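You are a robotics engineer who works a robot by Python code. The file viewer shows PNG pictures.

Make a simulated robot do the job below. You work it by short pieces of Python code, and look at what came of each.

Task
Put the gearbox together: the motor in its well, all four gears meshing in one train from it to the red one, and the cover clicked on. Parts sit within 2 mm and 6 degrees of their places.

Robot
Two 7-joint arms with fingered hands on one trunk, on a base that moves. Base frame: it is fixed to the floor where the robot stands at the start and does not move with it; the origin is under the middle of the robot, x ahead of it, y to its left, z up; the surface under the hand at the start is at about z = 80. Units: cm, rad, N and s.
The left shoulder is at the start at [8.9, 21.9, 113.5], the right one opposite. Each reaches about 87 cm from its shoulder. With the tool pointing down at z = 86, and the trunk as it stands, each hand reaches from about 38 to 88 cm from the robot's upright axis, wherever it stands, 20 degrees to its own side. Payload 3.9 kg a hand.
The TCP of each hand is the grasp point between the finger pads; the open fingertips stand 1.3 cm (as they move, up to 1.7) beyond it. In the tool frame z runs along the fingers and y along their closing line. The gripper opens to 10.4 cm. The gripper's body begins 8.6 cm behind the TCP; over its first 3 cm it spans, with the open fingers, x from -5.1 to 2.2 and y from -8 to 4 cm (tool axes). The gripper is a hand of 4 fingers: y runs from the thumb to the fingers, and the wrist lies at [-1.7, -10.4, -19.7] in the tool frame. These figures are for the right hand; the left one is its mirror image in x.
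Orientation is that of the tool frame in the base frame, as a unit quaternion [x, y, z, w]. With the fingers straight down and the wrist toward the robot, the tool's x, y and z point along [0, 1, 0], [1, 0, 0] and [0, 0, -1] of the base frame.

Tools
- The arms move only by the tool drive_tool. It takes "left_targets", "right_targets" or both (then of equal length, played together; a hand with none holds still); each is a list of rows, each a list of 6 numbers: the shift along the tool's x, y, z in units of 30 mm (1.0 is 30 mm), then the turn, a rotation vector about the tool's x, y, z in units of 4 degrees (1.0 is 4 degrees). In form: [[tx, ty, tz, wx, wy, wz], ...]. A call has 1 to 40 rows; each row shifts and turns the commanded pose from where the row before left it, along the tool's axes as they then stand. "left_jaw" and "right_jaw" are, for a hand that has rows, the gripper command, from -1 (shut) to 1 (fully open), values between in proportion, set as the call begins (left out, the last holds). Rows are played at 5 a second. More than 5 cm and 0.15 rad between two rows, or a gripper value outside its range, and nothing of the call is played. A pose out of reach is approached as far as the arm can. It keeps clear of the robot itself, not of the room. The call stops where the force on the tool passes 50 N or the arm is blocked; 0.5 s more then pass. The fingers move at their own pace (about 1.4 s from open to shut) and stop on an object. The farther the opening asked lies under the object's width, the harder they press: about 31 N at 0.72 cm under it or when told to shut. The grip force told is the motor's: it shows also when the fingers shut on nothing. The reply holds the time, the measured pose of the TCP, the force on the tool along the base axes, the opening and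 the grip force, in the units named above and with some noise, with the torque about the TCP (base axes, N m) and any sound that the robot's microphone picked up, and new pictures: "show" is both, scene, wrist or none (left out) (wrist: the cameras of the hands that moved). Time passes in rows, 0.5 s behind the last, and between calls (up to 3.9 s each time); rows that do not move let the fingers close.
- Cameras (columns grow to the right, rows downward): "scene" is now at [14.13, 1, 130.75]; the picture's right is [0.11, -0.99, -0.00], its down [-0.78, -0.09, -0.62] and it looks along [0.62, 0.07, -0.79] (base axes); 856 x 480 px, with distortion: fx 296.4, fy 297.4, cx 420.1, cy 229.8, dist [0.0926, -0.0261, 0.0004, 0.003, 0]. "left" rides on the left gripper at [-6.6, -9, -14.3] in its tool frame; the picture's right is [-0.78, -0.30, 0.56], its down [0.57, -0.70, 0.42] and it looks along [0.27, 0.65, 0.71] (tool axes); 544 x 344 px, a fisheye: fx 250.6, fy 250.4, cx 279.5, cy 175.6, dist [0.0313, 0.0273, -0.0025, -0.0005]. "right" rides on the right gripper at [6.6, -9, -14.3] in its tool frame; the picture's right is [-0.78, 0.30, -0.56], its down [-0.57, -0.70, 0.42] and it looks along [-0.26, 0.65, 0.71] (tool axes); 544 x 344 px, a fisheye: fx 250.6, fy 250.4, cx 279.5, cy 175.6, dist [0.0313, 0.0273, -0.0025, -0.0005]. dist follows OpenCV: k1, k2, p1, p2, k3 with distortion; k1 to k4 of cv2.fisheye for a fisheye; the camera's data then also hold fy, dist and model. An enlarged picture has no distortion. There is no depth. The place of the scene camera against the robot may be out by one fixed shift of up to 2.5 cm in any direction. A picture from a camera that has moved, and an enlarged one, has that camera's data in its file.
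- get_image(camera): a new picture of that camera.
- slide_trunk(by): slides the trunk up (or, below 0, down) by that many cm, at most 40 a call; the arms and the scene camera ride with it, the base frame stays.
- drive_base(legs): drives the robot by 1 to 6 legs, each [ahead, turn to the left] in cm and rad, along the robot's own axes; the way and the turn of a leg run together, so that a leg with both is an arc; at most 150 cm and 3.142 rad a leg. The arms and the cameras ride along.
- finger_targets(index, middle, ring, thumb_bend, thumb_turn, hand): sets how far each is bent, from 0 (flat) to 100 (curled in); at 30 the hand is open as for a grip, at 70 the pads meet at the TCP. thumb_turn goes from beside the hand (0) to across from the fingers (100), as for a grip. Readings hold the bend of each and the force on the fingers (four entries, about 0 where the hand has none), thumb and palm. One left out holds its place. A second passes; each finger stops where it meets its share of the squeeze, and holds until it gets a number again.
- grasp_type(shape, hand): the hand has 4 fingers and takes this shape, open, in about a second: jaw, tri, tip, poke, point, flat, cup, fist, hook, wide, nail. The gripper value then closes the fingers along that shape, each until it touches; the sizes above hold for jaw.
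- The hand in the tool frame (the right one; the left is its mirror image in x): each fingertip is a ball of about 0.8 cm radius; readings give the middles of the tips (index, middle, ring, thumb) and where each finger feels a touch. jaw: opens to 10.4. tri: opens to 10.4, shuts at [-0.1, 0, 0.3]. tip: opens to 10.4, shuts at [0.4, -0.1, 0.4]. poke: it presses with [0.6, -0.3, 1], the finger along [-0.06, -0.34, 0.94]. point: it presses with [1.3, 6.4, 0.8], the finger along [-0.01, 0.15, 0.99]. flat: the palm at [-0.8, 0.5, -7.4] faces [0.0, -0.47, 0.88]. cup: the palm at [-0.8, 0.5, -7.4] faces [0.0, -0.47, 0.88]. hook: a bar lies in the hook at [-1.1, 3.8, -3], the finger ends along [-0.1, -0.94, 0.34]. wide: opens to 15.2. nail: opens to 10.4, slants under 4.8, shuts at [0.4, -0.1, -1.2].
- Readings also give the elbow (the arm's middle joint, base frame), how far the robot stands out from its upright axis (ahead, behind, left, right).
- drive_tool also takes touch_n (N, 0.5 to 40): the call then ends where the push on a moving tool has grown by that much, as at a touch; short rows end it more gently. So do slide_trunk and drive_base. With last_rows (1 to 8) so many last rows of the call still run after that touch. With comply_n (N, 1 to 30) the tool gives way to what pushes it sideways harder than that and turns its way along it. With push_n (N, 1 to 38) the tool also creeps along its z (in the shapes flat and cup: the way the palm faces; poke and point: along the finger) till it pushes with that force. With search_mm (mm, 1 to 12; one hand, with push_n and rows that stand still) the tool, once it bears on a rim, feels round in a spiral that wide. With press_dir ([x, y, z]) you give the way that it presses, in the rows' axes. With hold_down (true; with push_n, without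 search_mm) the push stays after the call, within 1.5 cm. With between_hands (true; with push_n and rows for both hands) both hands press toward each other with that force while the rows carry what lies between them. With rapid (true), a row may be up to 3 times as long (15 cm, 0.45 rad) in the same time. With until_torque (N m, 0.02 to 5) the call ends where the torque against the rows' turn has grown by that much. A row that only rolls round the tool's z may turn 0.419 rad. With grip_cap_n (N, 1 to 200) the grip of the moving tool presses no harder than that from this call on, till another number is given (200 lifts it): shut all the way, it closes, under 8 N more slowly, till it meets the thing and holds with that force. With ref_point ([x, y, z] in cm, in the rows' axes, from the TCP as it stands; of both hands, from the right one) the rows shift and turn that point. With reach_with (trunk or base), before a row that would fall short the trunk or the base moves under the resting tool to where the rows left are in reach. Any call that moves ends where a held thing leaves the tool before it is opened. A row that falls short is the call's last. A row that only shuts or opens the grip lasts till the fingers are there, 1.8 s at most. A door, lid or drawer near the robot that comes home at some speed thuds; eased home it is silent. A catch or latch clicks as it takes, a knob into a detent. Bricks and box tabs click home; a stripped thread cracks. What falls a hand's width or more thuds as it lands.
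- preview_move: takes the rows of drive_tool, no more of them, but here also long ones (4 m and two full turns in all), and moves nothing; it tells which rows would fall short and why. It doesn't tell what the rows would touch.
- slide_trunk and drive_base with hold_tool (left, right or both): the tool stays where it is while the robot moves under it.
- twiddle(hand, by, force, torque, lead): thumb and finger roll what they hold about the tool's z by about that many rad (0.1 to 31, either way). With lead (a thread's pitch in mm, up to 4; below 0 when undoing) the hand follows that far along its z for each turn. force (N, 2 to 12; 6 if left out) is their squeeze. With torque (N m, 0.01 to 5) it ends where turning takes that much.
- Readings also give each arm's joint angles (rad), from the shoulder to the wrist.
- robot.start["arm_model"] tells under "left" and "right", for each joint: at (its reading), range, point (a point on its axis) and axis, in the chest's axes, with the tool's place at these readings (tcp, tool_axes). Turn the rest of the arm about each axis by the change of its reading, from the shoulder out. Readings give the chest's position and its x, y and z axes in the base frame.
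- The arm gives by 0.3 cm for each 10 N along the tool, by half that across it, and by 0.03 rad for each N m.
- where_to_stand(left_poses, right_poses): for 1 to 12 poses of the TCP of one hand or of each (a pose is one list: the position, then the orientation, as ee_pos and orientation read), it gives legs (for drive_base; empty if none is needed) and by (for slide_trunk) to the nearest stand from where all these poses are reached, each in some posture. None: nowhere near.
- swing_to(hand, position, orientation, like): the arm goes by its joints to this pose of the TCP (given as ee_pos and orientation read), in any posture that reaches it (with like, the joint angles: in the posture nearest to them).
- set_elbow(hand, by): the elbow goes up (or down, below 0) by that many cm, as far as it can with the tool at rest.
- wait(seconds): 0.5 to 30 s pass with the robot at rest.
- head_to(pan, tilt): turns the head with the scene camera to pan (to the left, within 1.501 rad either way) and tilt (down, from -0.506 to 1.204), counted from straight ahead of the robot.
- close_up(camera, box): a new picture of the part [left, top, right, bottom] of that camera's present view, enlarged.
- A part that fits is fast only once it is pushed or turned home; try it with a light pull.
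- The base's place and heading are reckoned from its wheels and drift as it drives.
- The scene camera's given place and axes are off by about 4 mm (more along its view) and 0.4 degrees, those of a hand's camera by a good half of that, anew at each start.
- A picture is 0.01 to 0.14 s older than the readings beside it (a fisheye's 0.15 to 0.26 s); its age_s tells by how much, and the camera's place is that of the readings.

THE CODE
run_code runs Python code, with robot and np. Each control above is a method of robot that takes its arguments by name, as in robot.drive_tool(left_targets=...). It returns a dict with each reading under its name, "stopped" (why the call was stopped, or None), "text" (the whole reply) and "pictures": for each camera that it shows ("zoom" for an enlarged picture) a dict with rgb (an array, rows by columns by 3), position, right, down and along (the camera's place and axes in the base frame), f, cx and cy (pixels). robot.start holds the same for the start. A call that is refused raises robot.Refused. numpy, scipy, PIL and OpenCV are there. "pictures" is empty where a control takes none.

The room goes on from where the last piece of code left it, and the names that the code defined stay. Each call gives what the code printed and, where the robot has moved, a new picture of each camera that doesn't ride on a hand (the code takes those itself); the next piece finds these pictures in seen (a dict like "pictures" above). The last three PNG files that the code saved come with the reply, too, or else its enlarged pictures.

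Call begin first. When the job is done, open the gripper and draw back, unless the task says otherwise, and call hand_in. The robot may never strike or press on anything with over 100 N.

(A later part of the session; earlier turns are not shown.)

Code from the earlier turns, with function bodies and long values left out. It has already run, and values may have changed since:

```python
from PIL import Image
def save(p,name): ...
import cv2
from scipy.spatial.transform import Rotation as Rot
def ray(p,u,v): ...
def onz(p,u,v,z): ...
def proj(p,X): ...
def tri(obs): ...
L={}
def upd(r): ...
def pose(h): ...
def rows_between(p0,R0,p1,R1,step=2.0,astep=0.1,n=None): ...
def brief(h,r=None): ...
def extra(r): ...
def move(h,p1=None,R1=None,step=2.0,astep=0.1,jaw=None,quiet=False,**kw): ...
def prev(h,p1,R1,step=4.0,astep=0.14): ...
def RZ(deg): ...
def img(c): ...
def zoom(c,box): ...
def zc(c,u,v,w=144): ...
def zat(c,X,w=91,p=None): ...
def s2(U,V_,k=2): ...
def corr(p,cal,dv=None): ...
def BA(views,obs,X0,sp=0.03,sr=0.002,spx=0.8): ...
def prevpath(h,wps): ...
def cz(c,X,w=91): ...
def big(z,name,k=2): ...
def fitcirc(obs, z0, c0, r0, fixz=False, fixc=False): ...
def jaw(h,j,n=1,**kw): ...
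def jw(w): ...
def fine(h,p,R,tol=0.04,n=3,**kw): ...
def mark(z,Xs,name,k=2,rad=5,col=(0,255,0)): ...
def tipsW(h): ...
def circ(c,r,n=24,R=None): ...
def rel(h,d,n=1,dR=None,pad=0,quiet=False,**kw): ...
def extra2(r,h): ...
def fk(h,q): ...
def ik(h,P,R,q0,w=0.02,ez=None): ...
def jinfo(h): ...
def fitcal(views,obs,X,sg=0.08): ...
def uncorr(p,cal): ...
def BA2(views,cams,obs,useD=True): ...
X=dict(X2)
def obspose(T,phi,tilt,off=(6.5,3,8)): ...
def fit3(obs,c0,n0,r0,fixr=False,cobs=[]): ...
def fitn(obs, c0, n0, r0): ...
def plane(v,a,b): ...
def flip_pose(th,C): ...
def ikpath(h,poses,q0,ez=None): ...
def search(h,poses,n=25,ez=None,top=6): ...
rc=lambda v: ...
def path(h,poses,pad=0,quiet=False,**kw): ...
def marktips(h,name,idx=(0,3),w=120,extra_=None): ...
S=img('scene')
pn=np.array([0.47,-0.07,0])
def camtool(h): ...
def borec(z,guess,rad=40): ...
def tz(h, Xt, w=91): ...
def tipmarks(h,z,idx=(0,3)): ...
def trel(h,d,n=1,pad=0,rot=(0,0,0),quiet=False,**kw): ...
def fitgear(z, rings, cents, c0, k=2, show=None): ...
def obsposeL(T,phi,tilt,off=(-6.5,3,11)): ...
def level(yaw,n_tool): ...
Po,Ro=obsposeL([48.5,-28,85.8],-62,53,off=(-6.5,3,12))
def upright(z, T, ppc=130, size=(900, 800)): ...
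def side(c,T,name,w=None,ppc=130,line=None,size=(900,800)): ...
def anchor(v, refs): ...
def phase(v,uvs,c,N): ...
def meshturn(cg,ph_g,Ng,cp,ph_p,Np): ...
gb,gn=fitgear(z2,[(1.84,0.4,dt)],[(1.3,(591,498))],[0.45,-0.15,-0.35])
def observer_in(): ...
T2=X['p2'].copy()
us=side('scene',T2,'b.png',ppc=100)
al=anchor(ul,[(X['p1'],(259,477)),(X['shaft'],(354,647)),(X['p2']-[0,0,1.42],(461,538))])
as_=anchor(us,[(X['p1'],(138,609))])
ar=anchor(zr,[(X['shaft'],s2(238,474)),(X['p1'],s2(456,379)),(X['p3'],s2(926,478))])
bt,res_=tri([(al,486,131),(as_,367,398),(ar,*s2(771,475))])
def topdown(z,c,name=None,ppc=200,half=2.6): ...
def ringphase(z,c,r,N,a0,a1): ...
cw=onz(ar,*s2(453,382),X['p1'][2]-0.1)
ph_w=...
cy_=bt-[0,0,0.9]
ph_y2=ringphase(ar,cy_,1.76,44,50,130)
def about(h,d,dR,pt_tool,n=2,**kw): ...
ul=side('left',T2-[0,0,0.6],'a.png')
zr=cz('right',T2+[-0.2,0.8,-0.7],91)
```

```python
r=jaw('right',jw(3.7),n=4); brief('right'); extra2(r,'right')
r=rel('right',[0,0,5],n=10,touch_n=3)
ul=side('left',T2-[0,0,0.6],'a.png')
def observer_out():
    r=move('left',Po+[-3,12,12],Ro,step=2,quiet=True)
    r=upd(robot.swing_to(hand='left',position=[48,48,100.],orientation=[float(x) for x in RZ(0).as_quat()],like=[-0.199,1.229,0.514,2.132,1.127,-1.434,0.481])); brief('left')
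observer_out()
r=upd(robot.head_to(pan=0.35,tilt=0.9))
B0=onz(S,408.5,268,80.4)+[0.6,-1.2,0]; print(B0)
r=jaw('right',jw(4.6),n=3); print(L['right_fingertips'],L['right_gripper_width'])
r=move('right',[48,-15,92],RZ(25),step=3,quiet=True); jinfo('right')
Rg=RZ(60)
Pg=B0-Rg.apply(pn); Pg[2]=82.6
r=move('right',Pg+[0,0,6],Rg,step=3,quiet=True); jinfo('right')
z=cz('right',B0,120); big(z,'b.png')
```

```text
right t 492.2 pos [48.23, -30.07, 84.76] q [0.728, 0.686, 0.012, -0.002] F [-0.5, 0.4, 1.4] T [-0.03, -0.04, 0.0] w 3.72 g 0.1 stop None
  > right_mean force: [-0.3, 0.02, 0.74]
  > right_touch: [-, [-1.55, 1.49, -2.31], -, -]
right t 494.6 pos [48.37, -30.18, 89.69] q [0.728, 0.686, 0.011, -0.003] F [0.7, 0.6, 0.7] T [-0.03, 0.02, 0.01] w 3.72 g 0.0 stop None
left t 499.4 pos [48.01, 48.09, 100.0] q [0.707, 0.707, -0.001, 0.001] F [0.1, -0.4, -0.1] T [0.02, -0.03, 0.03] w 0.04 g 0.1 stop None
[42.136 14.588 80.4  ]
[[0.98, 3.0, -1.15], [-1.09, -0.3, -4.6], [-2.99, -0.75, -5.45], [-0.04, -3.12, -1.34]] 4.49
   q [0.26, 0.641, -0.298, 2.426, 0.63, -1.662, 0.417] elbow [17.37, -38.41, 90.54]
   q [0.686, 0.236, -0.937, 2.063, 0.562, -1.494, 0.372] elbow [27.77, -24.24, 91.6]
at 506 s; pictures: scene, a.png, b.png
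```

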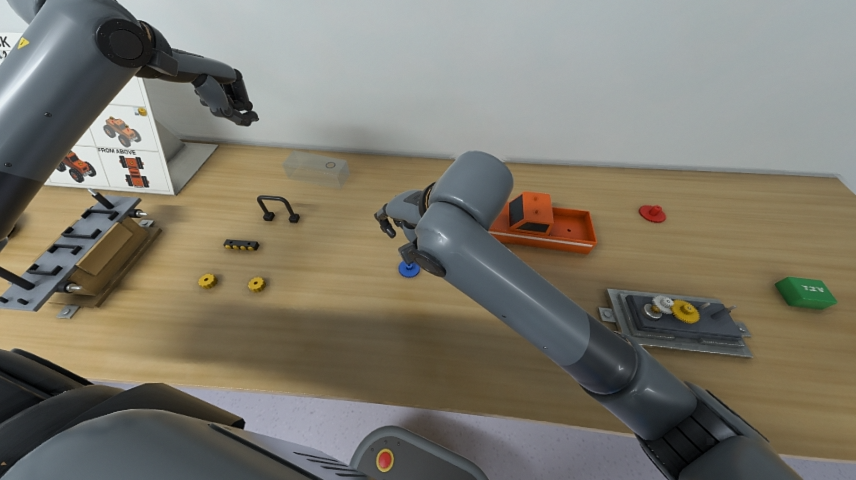

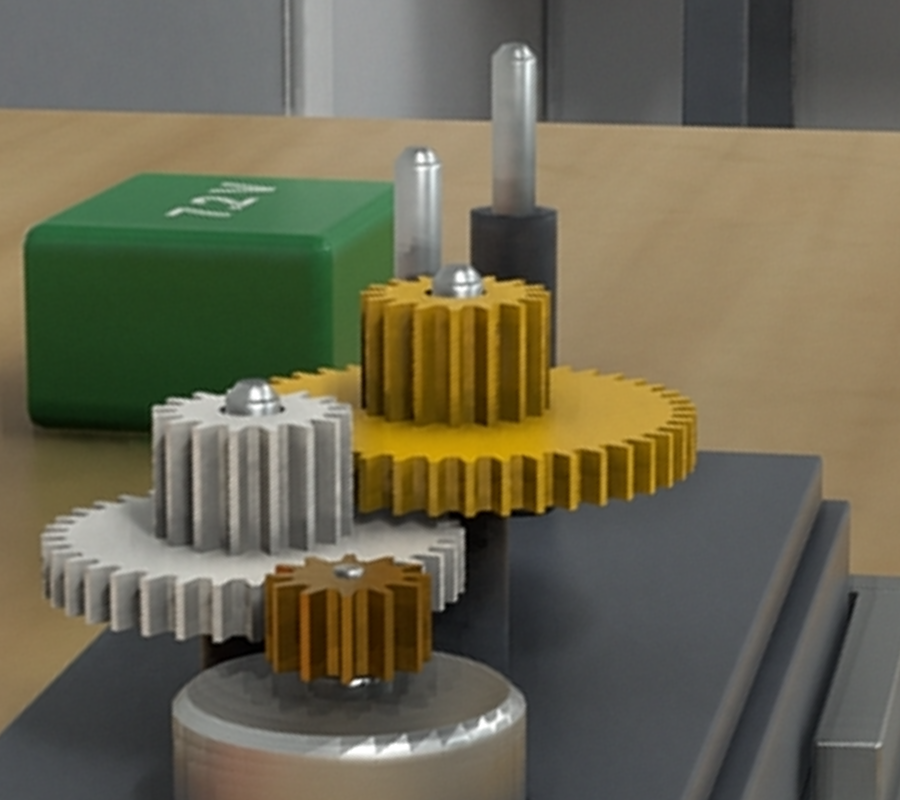

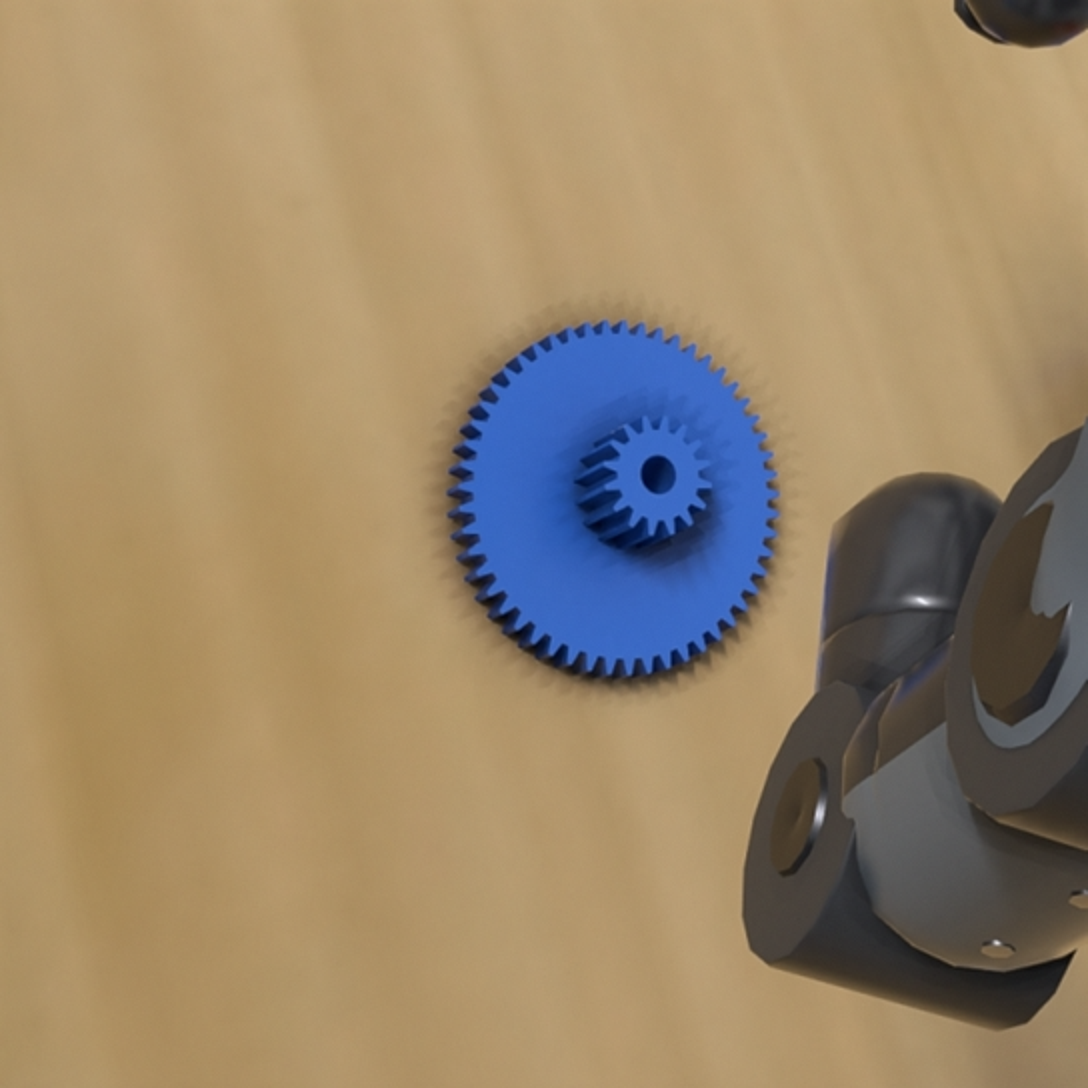

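```python
Bt=onz(z,*s2(658,474),81.3); print(Bt)
print(fitcirc([(z,[(466,492),(486,400),(548,340),(623,321),(712,356),(768,434),(776,514),(735,620),(650,672),(566,648),(495,582)])],80.4,Bt,2.16,fixz=True))
r=upd(robot.set_elbow(hand='right',by=10)); jinfo('right')
Pg=Bt-Rg.apply(pn); Pg[2]=82.2
r=move('right',Pg,Rg,step=0.8,touch_n=3); jinfo('right')
r=upd(robot.wait(seconds=0.5))
z=tz('right',[0.47,-0.07,1],110); mark(z,tipmarks('right',z),'a.png',rad=3)
```

```text
[42.555 14.398 81.3  ]
(array([42.606, 14.426, 80.394,  2.12 ]), np.float64(0.07517065583296345))
   q [1.038, 0.524, -1.185, 2.112, 0.782, -1.216, 0.679] elbow [34.02, -29.54, 101.29]
right t 510.3 pos [42.92, 14.13, 82.23] q [0.257, 0.966, 0.0, 0.001] F [-0.5, 0.1, -0.2] T [0.01, 0.0, -0.03] w 4.49 g 0.0 stop None
  > right joints allow a turn about the tool's z of: [1.396, -3.491]
   q [0.948, 0.513, -1.269, 2.033, 0.668, -1.11, 0.646] elbow [32.5, -29.93, 98.92]
at 511 s; pictures: scene, a.png
```

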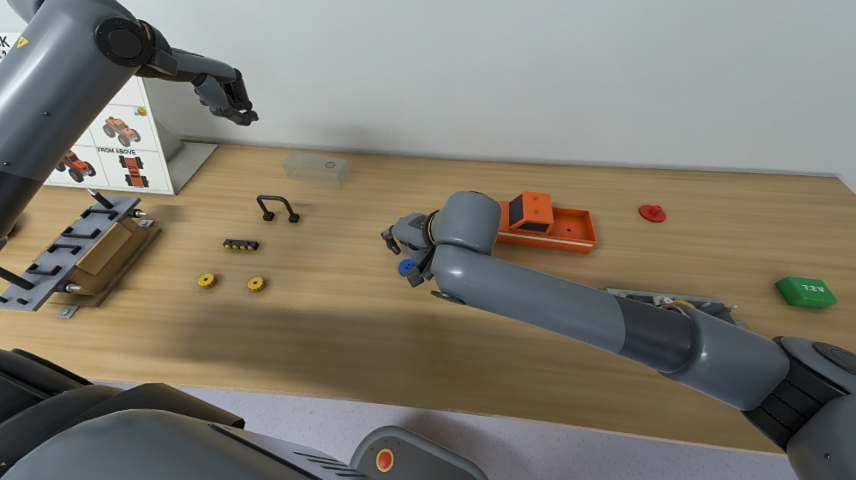

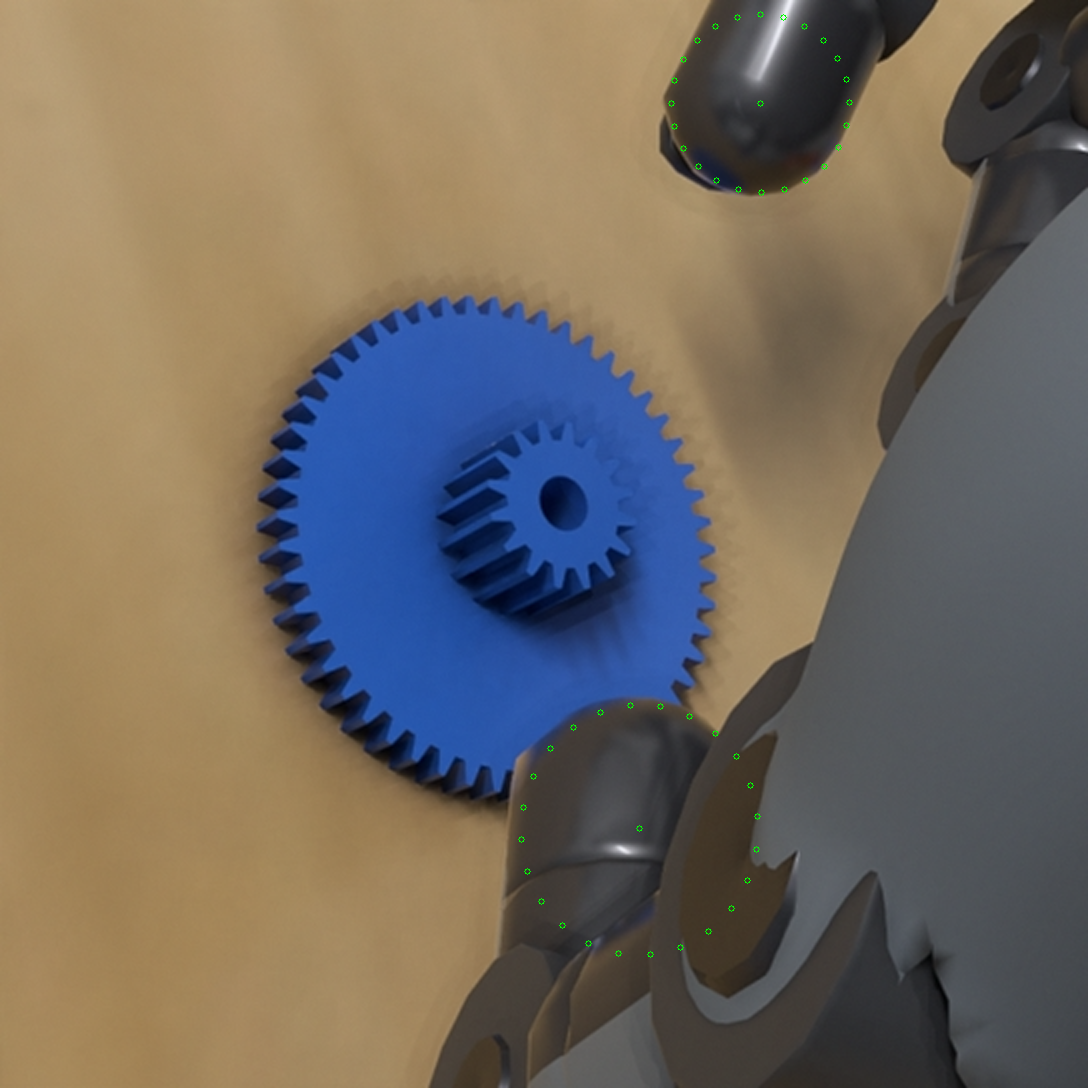

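```python
g=onz(z,*s2(563,502),82.22-81.31);print(g)
d=g-[0.45,-0.1,0]; d[2]=0; print(d)
r=trel('right',d+[0,0,0.5],n=2,quiet=True)
r=trel('right',[0,0,1.5],n=6,touch_n=3,quiet=True)
r=trel('right',[0,0,1.0],n=14,touch_n=2.5)
r=upd(robot.wait(seconds=0.6)); brief('right'); extra2(r,'right')
z=tz('right',[0.47,-0.07,-1],110); mark(z,np.r_[tipmarks('right',z),[[0.45,-0.1,-1.68]]],'a.png',rad=3)
```

```text
[ 0.456 -0.026  0.91 ]
[0.006 0.074 0.   ]
right t 516.5 pos [42.89, 14.34, 79.58] q [0.258, 0.966, 0.004, -0.002] F [-0.5, -0.2, 0.3] T [0.02, 0.01, 0.02] w 4.6 g 0.1 stop stopped in row 14 (right hand): the force on the tool changed by as much as was asked; the commanded pose now lies on the row's line, as far along as the tool got
  > right_touch: [[1.41, 2.46, -0.29], -, -, -]
right t 517.1 pos [42.89, 14.35, 79.58] q [0.258, 0.966, 0.003, -0.001] F [-0.3, -0.1, 0.6] T [0.01, 0.0, 0.0] w 4.6 g 0.1 stop None
  > right_mean force: [-0.1, -0.3, 0.55]
  > right_touch: [[1.45, 2.49, -0.44], -, -, -]
at 517 s; pictures: scene, a.png
```

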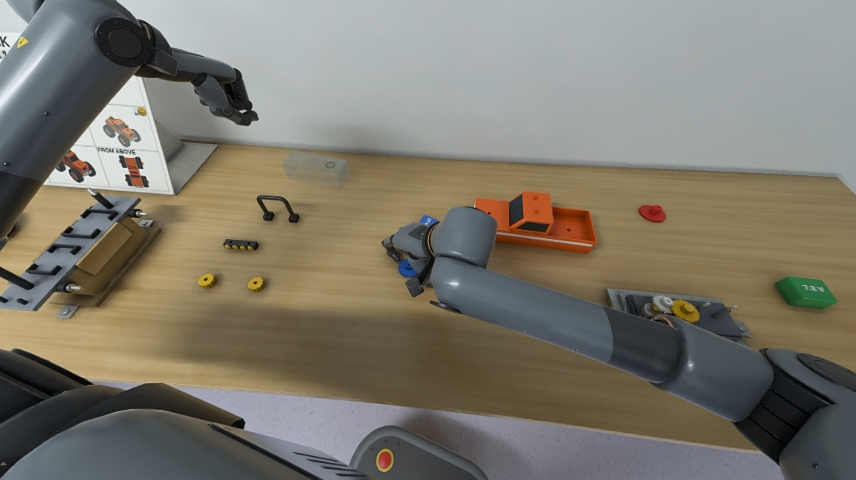

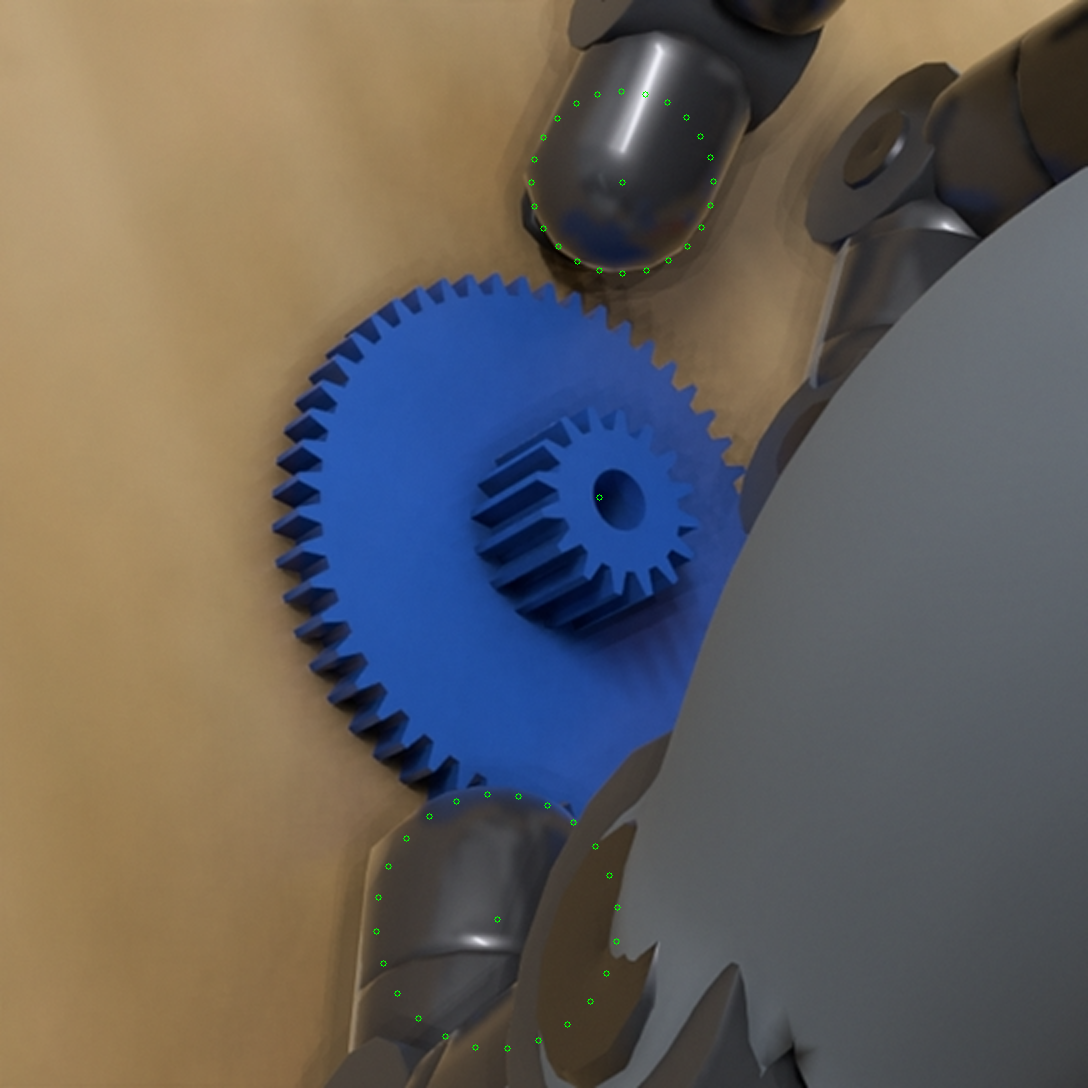

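```python
g=onz(z,*s2(619,499),-1.68);print(g)
d=g-[0.45,-0.1,0]; d[2]=0
r=trel('right',d,n=1,quiet=True)
r=jaw('right',-1,n=10,grip_cap_n=5,push_n=3); brief('right'); extra2(r,'right'); print(L['right_fingertips'],L['right_finger forces'])
r=rel('right',[0,0,1.0],n=3,pad=2); print(L['right_fingertips'],L['right_finger forces'])
r=upd(robot.wait(seconds=3))
z2=tz('right',[0.47,-0.07,-1],91); big(z2,'a.png')
```

```text
[ 0.29  -0.009 -1.68 ]
right t 520.2 pos [43.09, 14.34, 79.57] q [0.257, 0.966, 0.003, -0.002] F [-1.2, -1.4, 3.1] T [0.0, 0.01, -0.03] w 3.46 g 5.3 stop None
  > right_mean force: [-0.18, -0.27, 2.72]
  > right_touch: [[0.71, 1.95, -0.59], -, -, [0.35, -2.08, -0.72]]
[[0.89, 2.46, -1.23], [-1.08, -0.25, -5.44], [-3.02, -0.55, -6.22], [-0.06, -2.6, -1.35]] [5.5, 0.0, 0.0, 0.0, 6.4, 0.0]
right t 521.3 pos [43.19, 14.32, 80.48] q [0.257, 0.966, 0.003, -0.002] F [0.0, 0.8, -0.1] T [0.01, 0.02, 0.01] w 3.42 g 4.8 stop None
  > right_mean force: [0.37, -0.04, 0.19]
  > right_touch: [[0.51, 1.97, -0.49], -, -, [0.27, -2.01, -0.59]]
[[0.89, 2.46, -1.23], [-1.08, -0.25, -5.44], [-3.02, -0.55, -6.22], [-0.06, -2.6, -1.35]] [4.4, 0.1, 0.0, 0.0, 4.4, 0.1]
at 524 s; pictures: scene, a.png
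```

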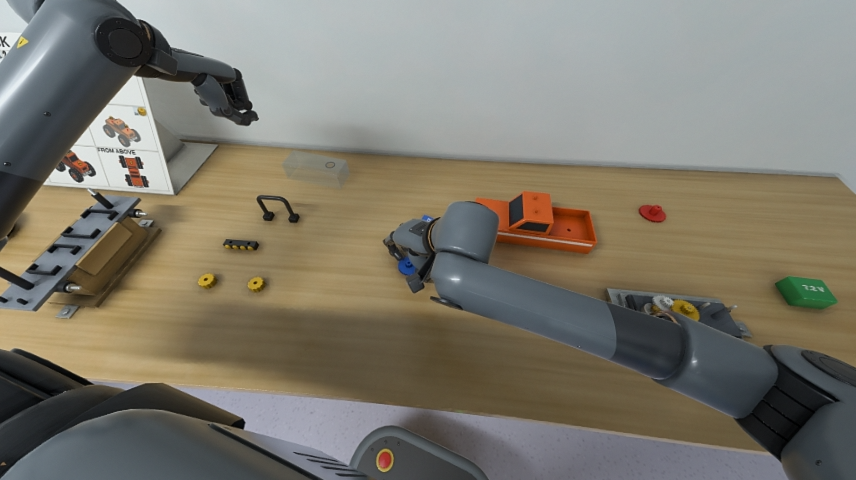

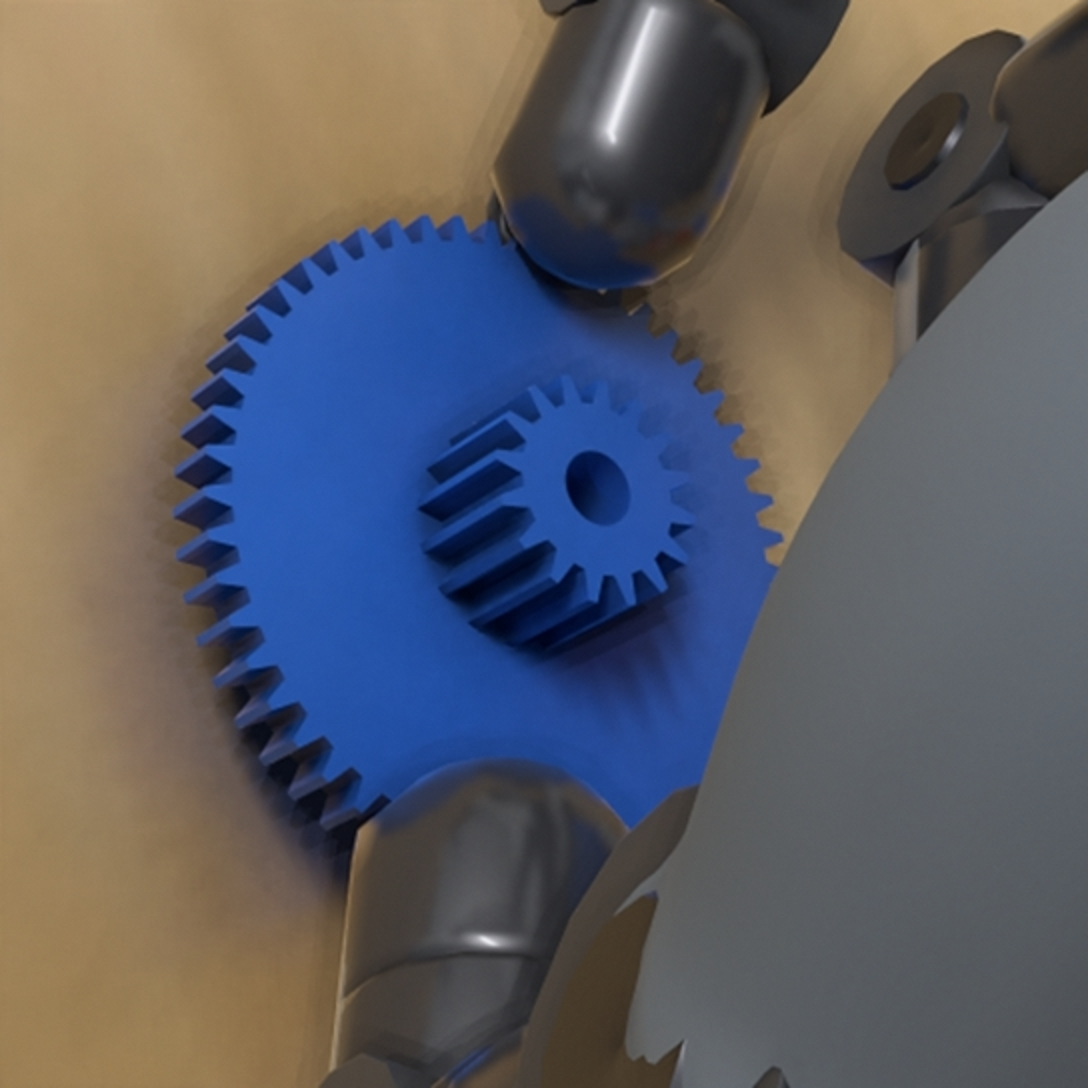

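```python
dt=[(203,492),(203,533),(205,450),(213,411),(225,372),(240,337),(260,305),(282,277),(306,258),(332,240),(362,228),(394,219),(427,216),(459,217),(673,333),(699,361),(722,392),(742,427),(759,463),(773,500),(783,538),(210,577),(224,620),(241,660),(262,700),(289,740)]
gb,gn=fitgear(z2,[(2.16,0.4,dt)],[(1.3,(598,487))],[0.45,-0.15,-0.35])
r=rel('right',[0,0,3],n=4,quiet=True)
if not r['stopped']: r=move('right',[45,-13,84.5],RZ(25),step=1.2,astep=0.05,quiet=True)
R1=level(20,gn); P1=np.array([X['p3'][0],X['p3'][1],89.3])-R1.apply(gb); print(P1)
if not r['stopped']: r=rel('right',[0,0,5],n=5,quiet=True)
if not r['stopped']: r=move('right',P1,R1,step=1.2,astep=0.04); jinfo('right')
r=upd(robot.head_to(pan=-0.5,tilt=0.9))
if L['right_gripper_width']>3:
    observer_in()
    r=rel('right',[0,0,-1.75],n=7,pad=2,touch_n=2)
    T3=X['p3'].copy()
    ul=side('left',T3,'a.png',line=T3); us=side('scene',T3,'b.png',ppc=100)
    zr=cz('right',T3+[-0.8,1.6,0],135); big(zr,'c.png')
```

```text
bottom [ 0.487 -0.142 -0.376] axis [ 0.017  0.017 -1.   ] tilt 1.4 maxres 0.03
[ 49.721 -32.211  88.918]
right t 535.7 pos [49.64, -32.15, 88.67] q [0.575, 0.818, 0.012, -0.004] F [0.0, 0.7, 0.6] T [0.01, 0.02, -0.02] w 3.36 g 5.2 stop None
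  > right_touch: [[0.42, 2.0, -0.44], -, -, [0.23, -1.96, -0.5]]
  > right joints allow a turn about the tool's z of: [1.222, -3.491]
   q [-0.028, 0.806, 0.127, 2.26, 0.92, -1.422, 0.106] elbow [9.32, -43.59, 92.48]
left t 548.0 pos [48.88, -15.05, 90.67] q [0.869, 0.216, 0.107, 0.433] F [-0.4, 0.2, -0.2] T [-0.04, 0.0, 0.02] w 9.57 g 0.1 stop None
  > right_touch: [[0.4, 1.99, -0.4], -, -, [0.24, -1.95, -0.51]]
  > left joints allow a turn about the tool's z of: [5.236, -1.396]
   q [0.459, 0.555, -1.016, 1.857, -0.532, -0.052, 1.21] elbow [22.12, 34.22, 90.22]
right t 550.0 pos [49.75, -32.1, 86.95] q [0.575, 0.818, 0.012, -0.003] F [0.3, -0.1, -0.3] T [-0.01, -0.03, 0.04] w 3.19 g 5.3 stop None
  > right_mean force: [0.11, -0.62, -0.24]
  > right_touch: [[0.39, 1.94, -0.41], -, -, [0.23, -2.06, -0.43]]
at 550 s; pictures: scene, a.png, b.png, c.png
```

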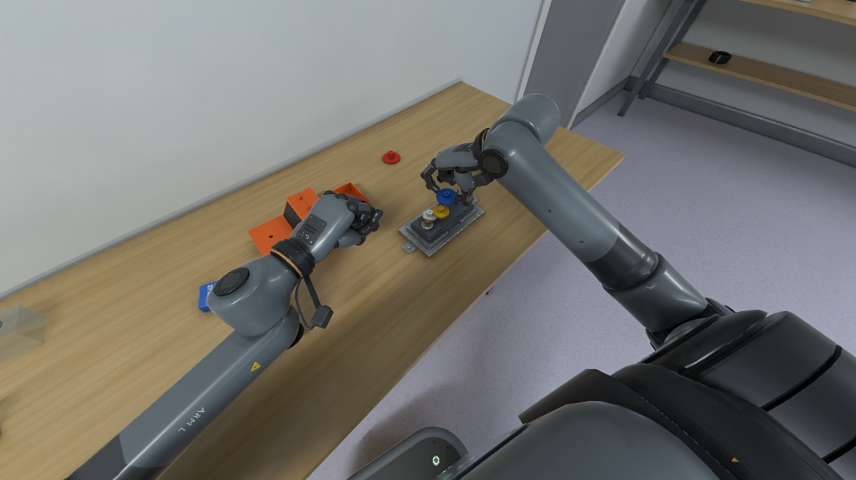

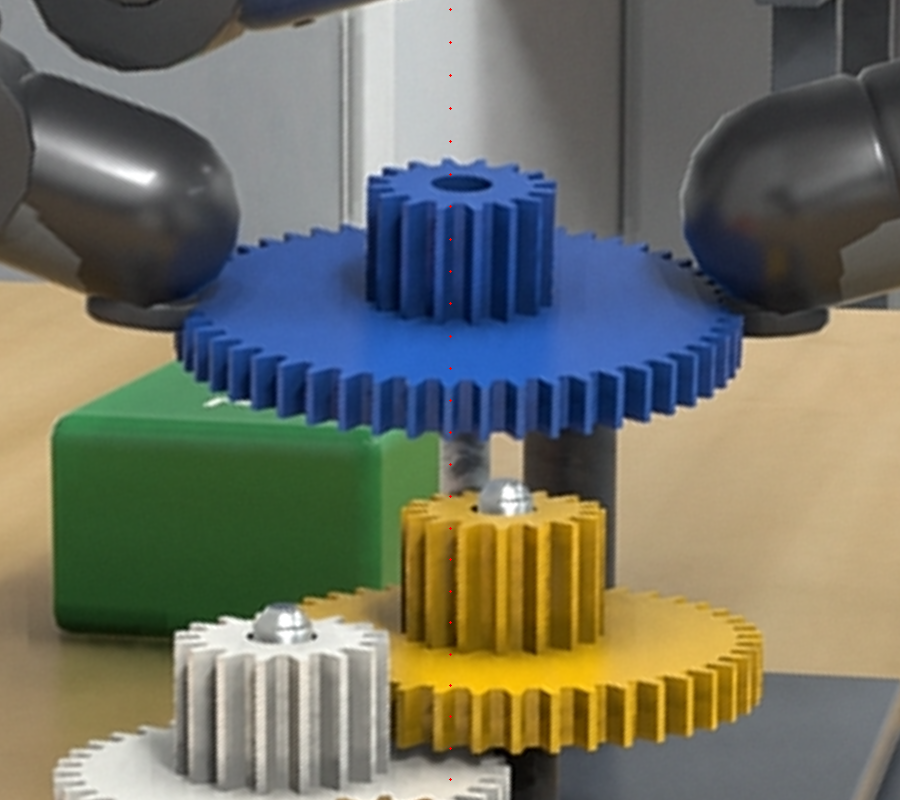

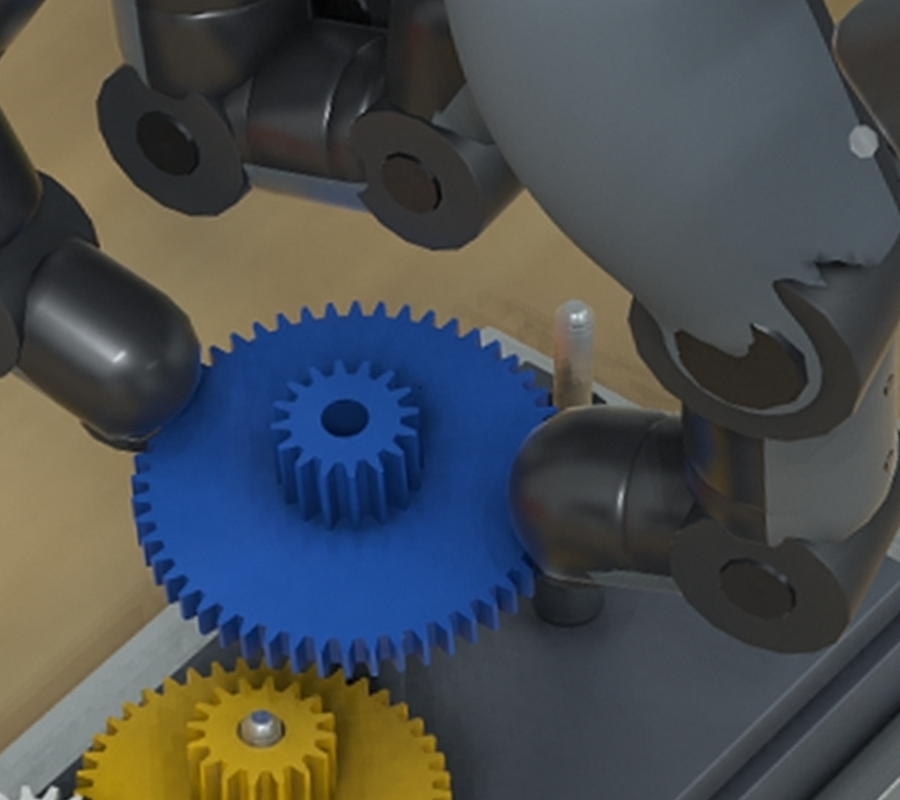

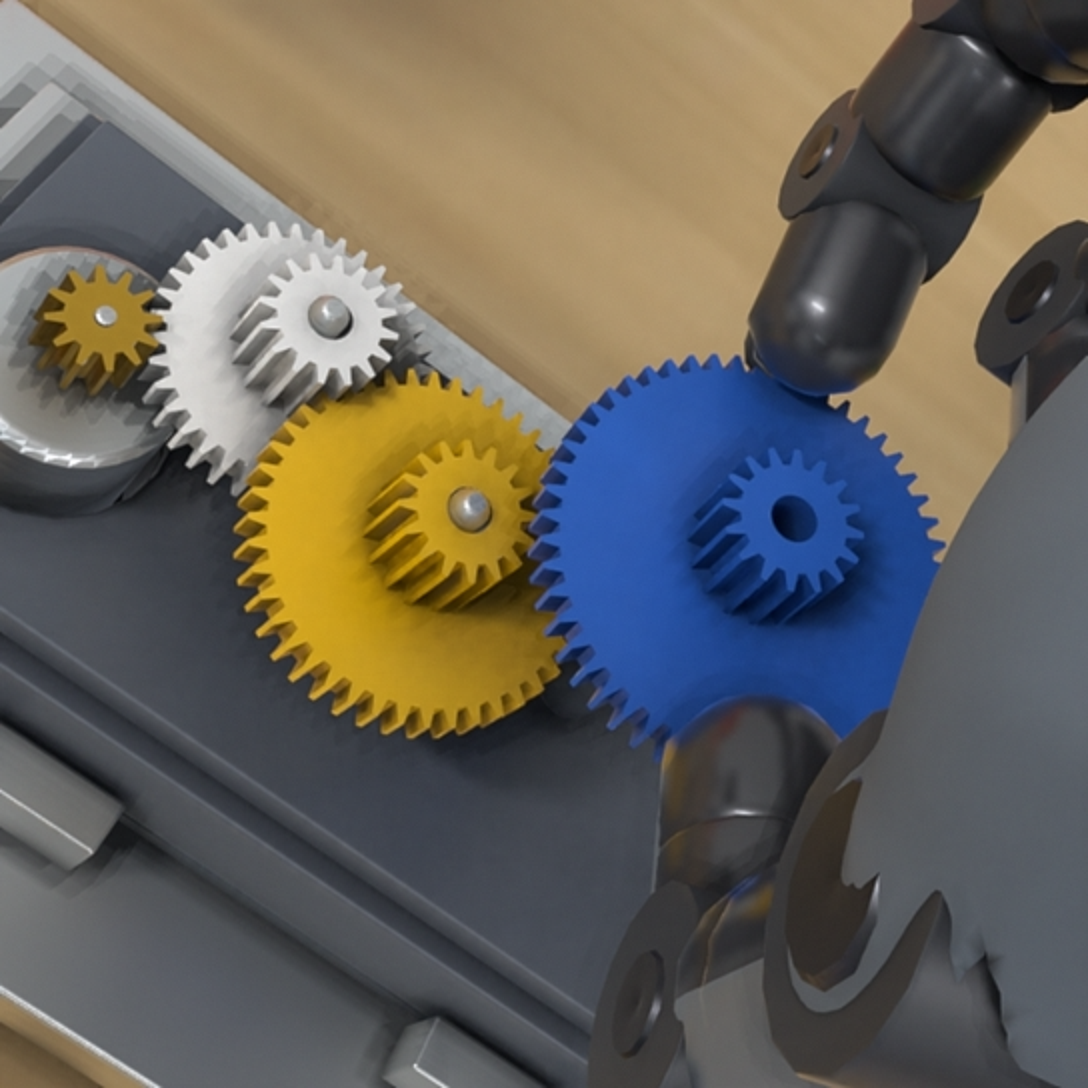

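```python
al=anchor(ul,[(X['p1'],(284,626)),(X['p2'],(507,501))]); print(proj(al,[X['p3']]))
as_=anchor(us,[(X['p2'],(261,726)),(X['p4'],(574,320))])
ar=anchor(zr,[(X['p1'],s2(328,314)),(X['p2'],s2(470,508))])
bt,res_=tri([(al,462,183),(as_,344,418),(ar,*s2(794,518))]);print(bt,res_,'offset',bt-X['p3'])
dtw=[(546,560),(548,533),(546,506),(550,483),(557,461),(567,441),(578,423),(592,405),(609,390),(627,378),(648,367),(670,360),(692,355),(714,355),(738,356),(847,403),(868,417),(886,435),(903,455),(916,475),(929,498),(938,521),(945,545),(556,589),(567,617),(579,645),(596,671),(616,698),(638,722)]
gbw,gnw=fitgear(ar,[(2.16,0.4,dtw)],[(1.3,(794,518))],bt-[0,0,1.3])
dts=[(133,478),(138,505),(145,532),(200,609),(246,635),(322,657),(374,660),(427,650),(480,624),(520,590),(213,349),(256,324),(306,308),(356,301),(408,306),(456,320),(501,344),(538,376),(556,410)]
fitgear(as_,[(2.16,0.4,dts)],[(1.3,(344,418))],bt-[0,0,1.3],k=1)
dtl=[(176,312),(742,318),(459,381),(340,372),(580,373),(255,357),(670,357),(340,227),(270,240),(600,231),(680,251)]
fitgear(al,[(2.16,0.4,dtl)],[(1.3,(462,183))],bt-[0,0,1.3],k=1)
z2=tz('right',[0.47,-0.07,-1],91); big(z2,'a.png')
```

```text
anchor res [array([-0.8,  1.3]), array([ 0.7, -1.2])]
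[[467.871 370.244]]
  anchor res [array([2.1, 1.6]), array([-1.8, -1.9])]
  anchor res [array([ 0.4, -0.2]), array([-0.4,  0.2])]
[ 49.321 -31.512  88.335] [0.0023616661951199602, 0.0018621571995717202, 0.002714677354636452] offset [-0.096  0.299  1.486]
bottom [ 49.496 -31.7    86.988] axis [-0.071  0.132  0.989] tilt 8.6 maxres 0.047
bottom [ 49.383 -31.678  87.063] axis [-0.108  0.141  0.984] tilt 10.2 maxres 0.101
bottom [ 49.358 -31.561  87.077] axis [-0.068  0.126  0.99 ] tilt 8.2 maxres 0.028
at 550 s; pictures: a.png
```

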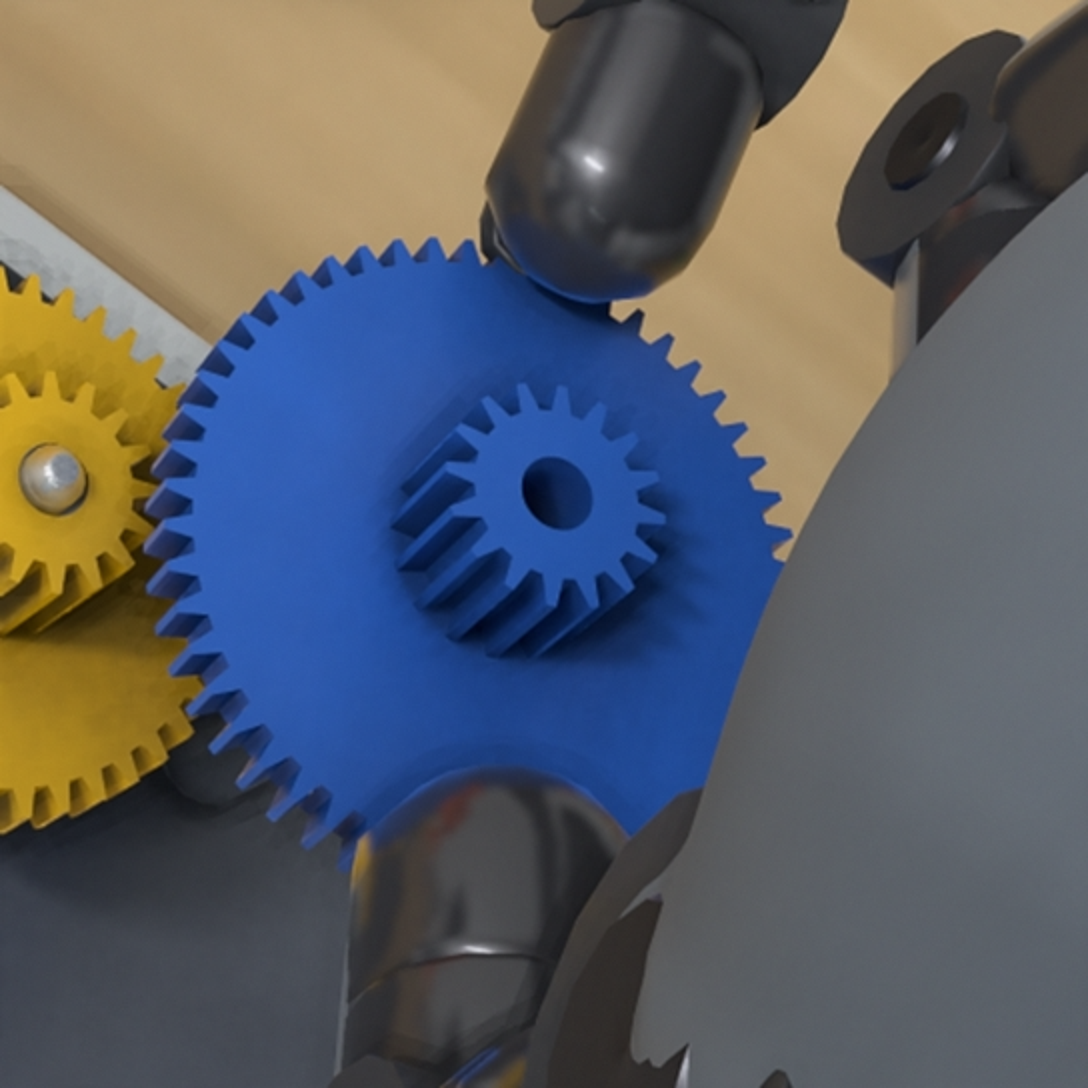

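```python
P,R=pose('right'); nw=np.array([-0.07,0.13,0.989]); gbot=bt-1.3*nw; gbt=np.array([0.55,-0.15,-0.25])
rv=np.cross(nw,[0,0,1.]); rv=rv/np.linalg.norm(rv)*np.radians(7)
r=about('right',[0.0,-0.13,0.15],rv,gbt,n=4,pad=1)
ul=side('left',T3,'a.png'); us=side('scene',T3,'b.png',ppc=100)
zr=cz('right',T3+[-0.8,1.6,0],135); big(zr,'c.png')
```

```text
right t 551.2 pos [49.81, -32.15, 87.1] q [0.573, 0.816, 0.04, -0.06] F [-0.6, -0.1, 0.4] T [0.0, 0.0, 0.01] w 3.19 g 4.2 stop None
  > right_touch: [[0.39, 1.95, -0.38], -, -, [0.21, -2.08, -0.4]]
at 551 s; pictures: scene, a.png, b.png, c.png
```

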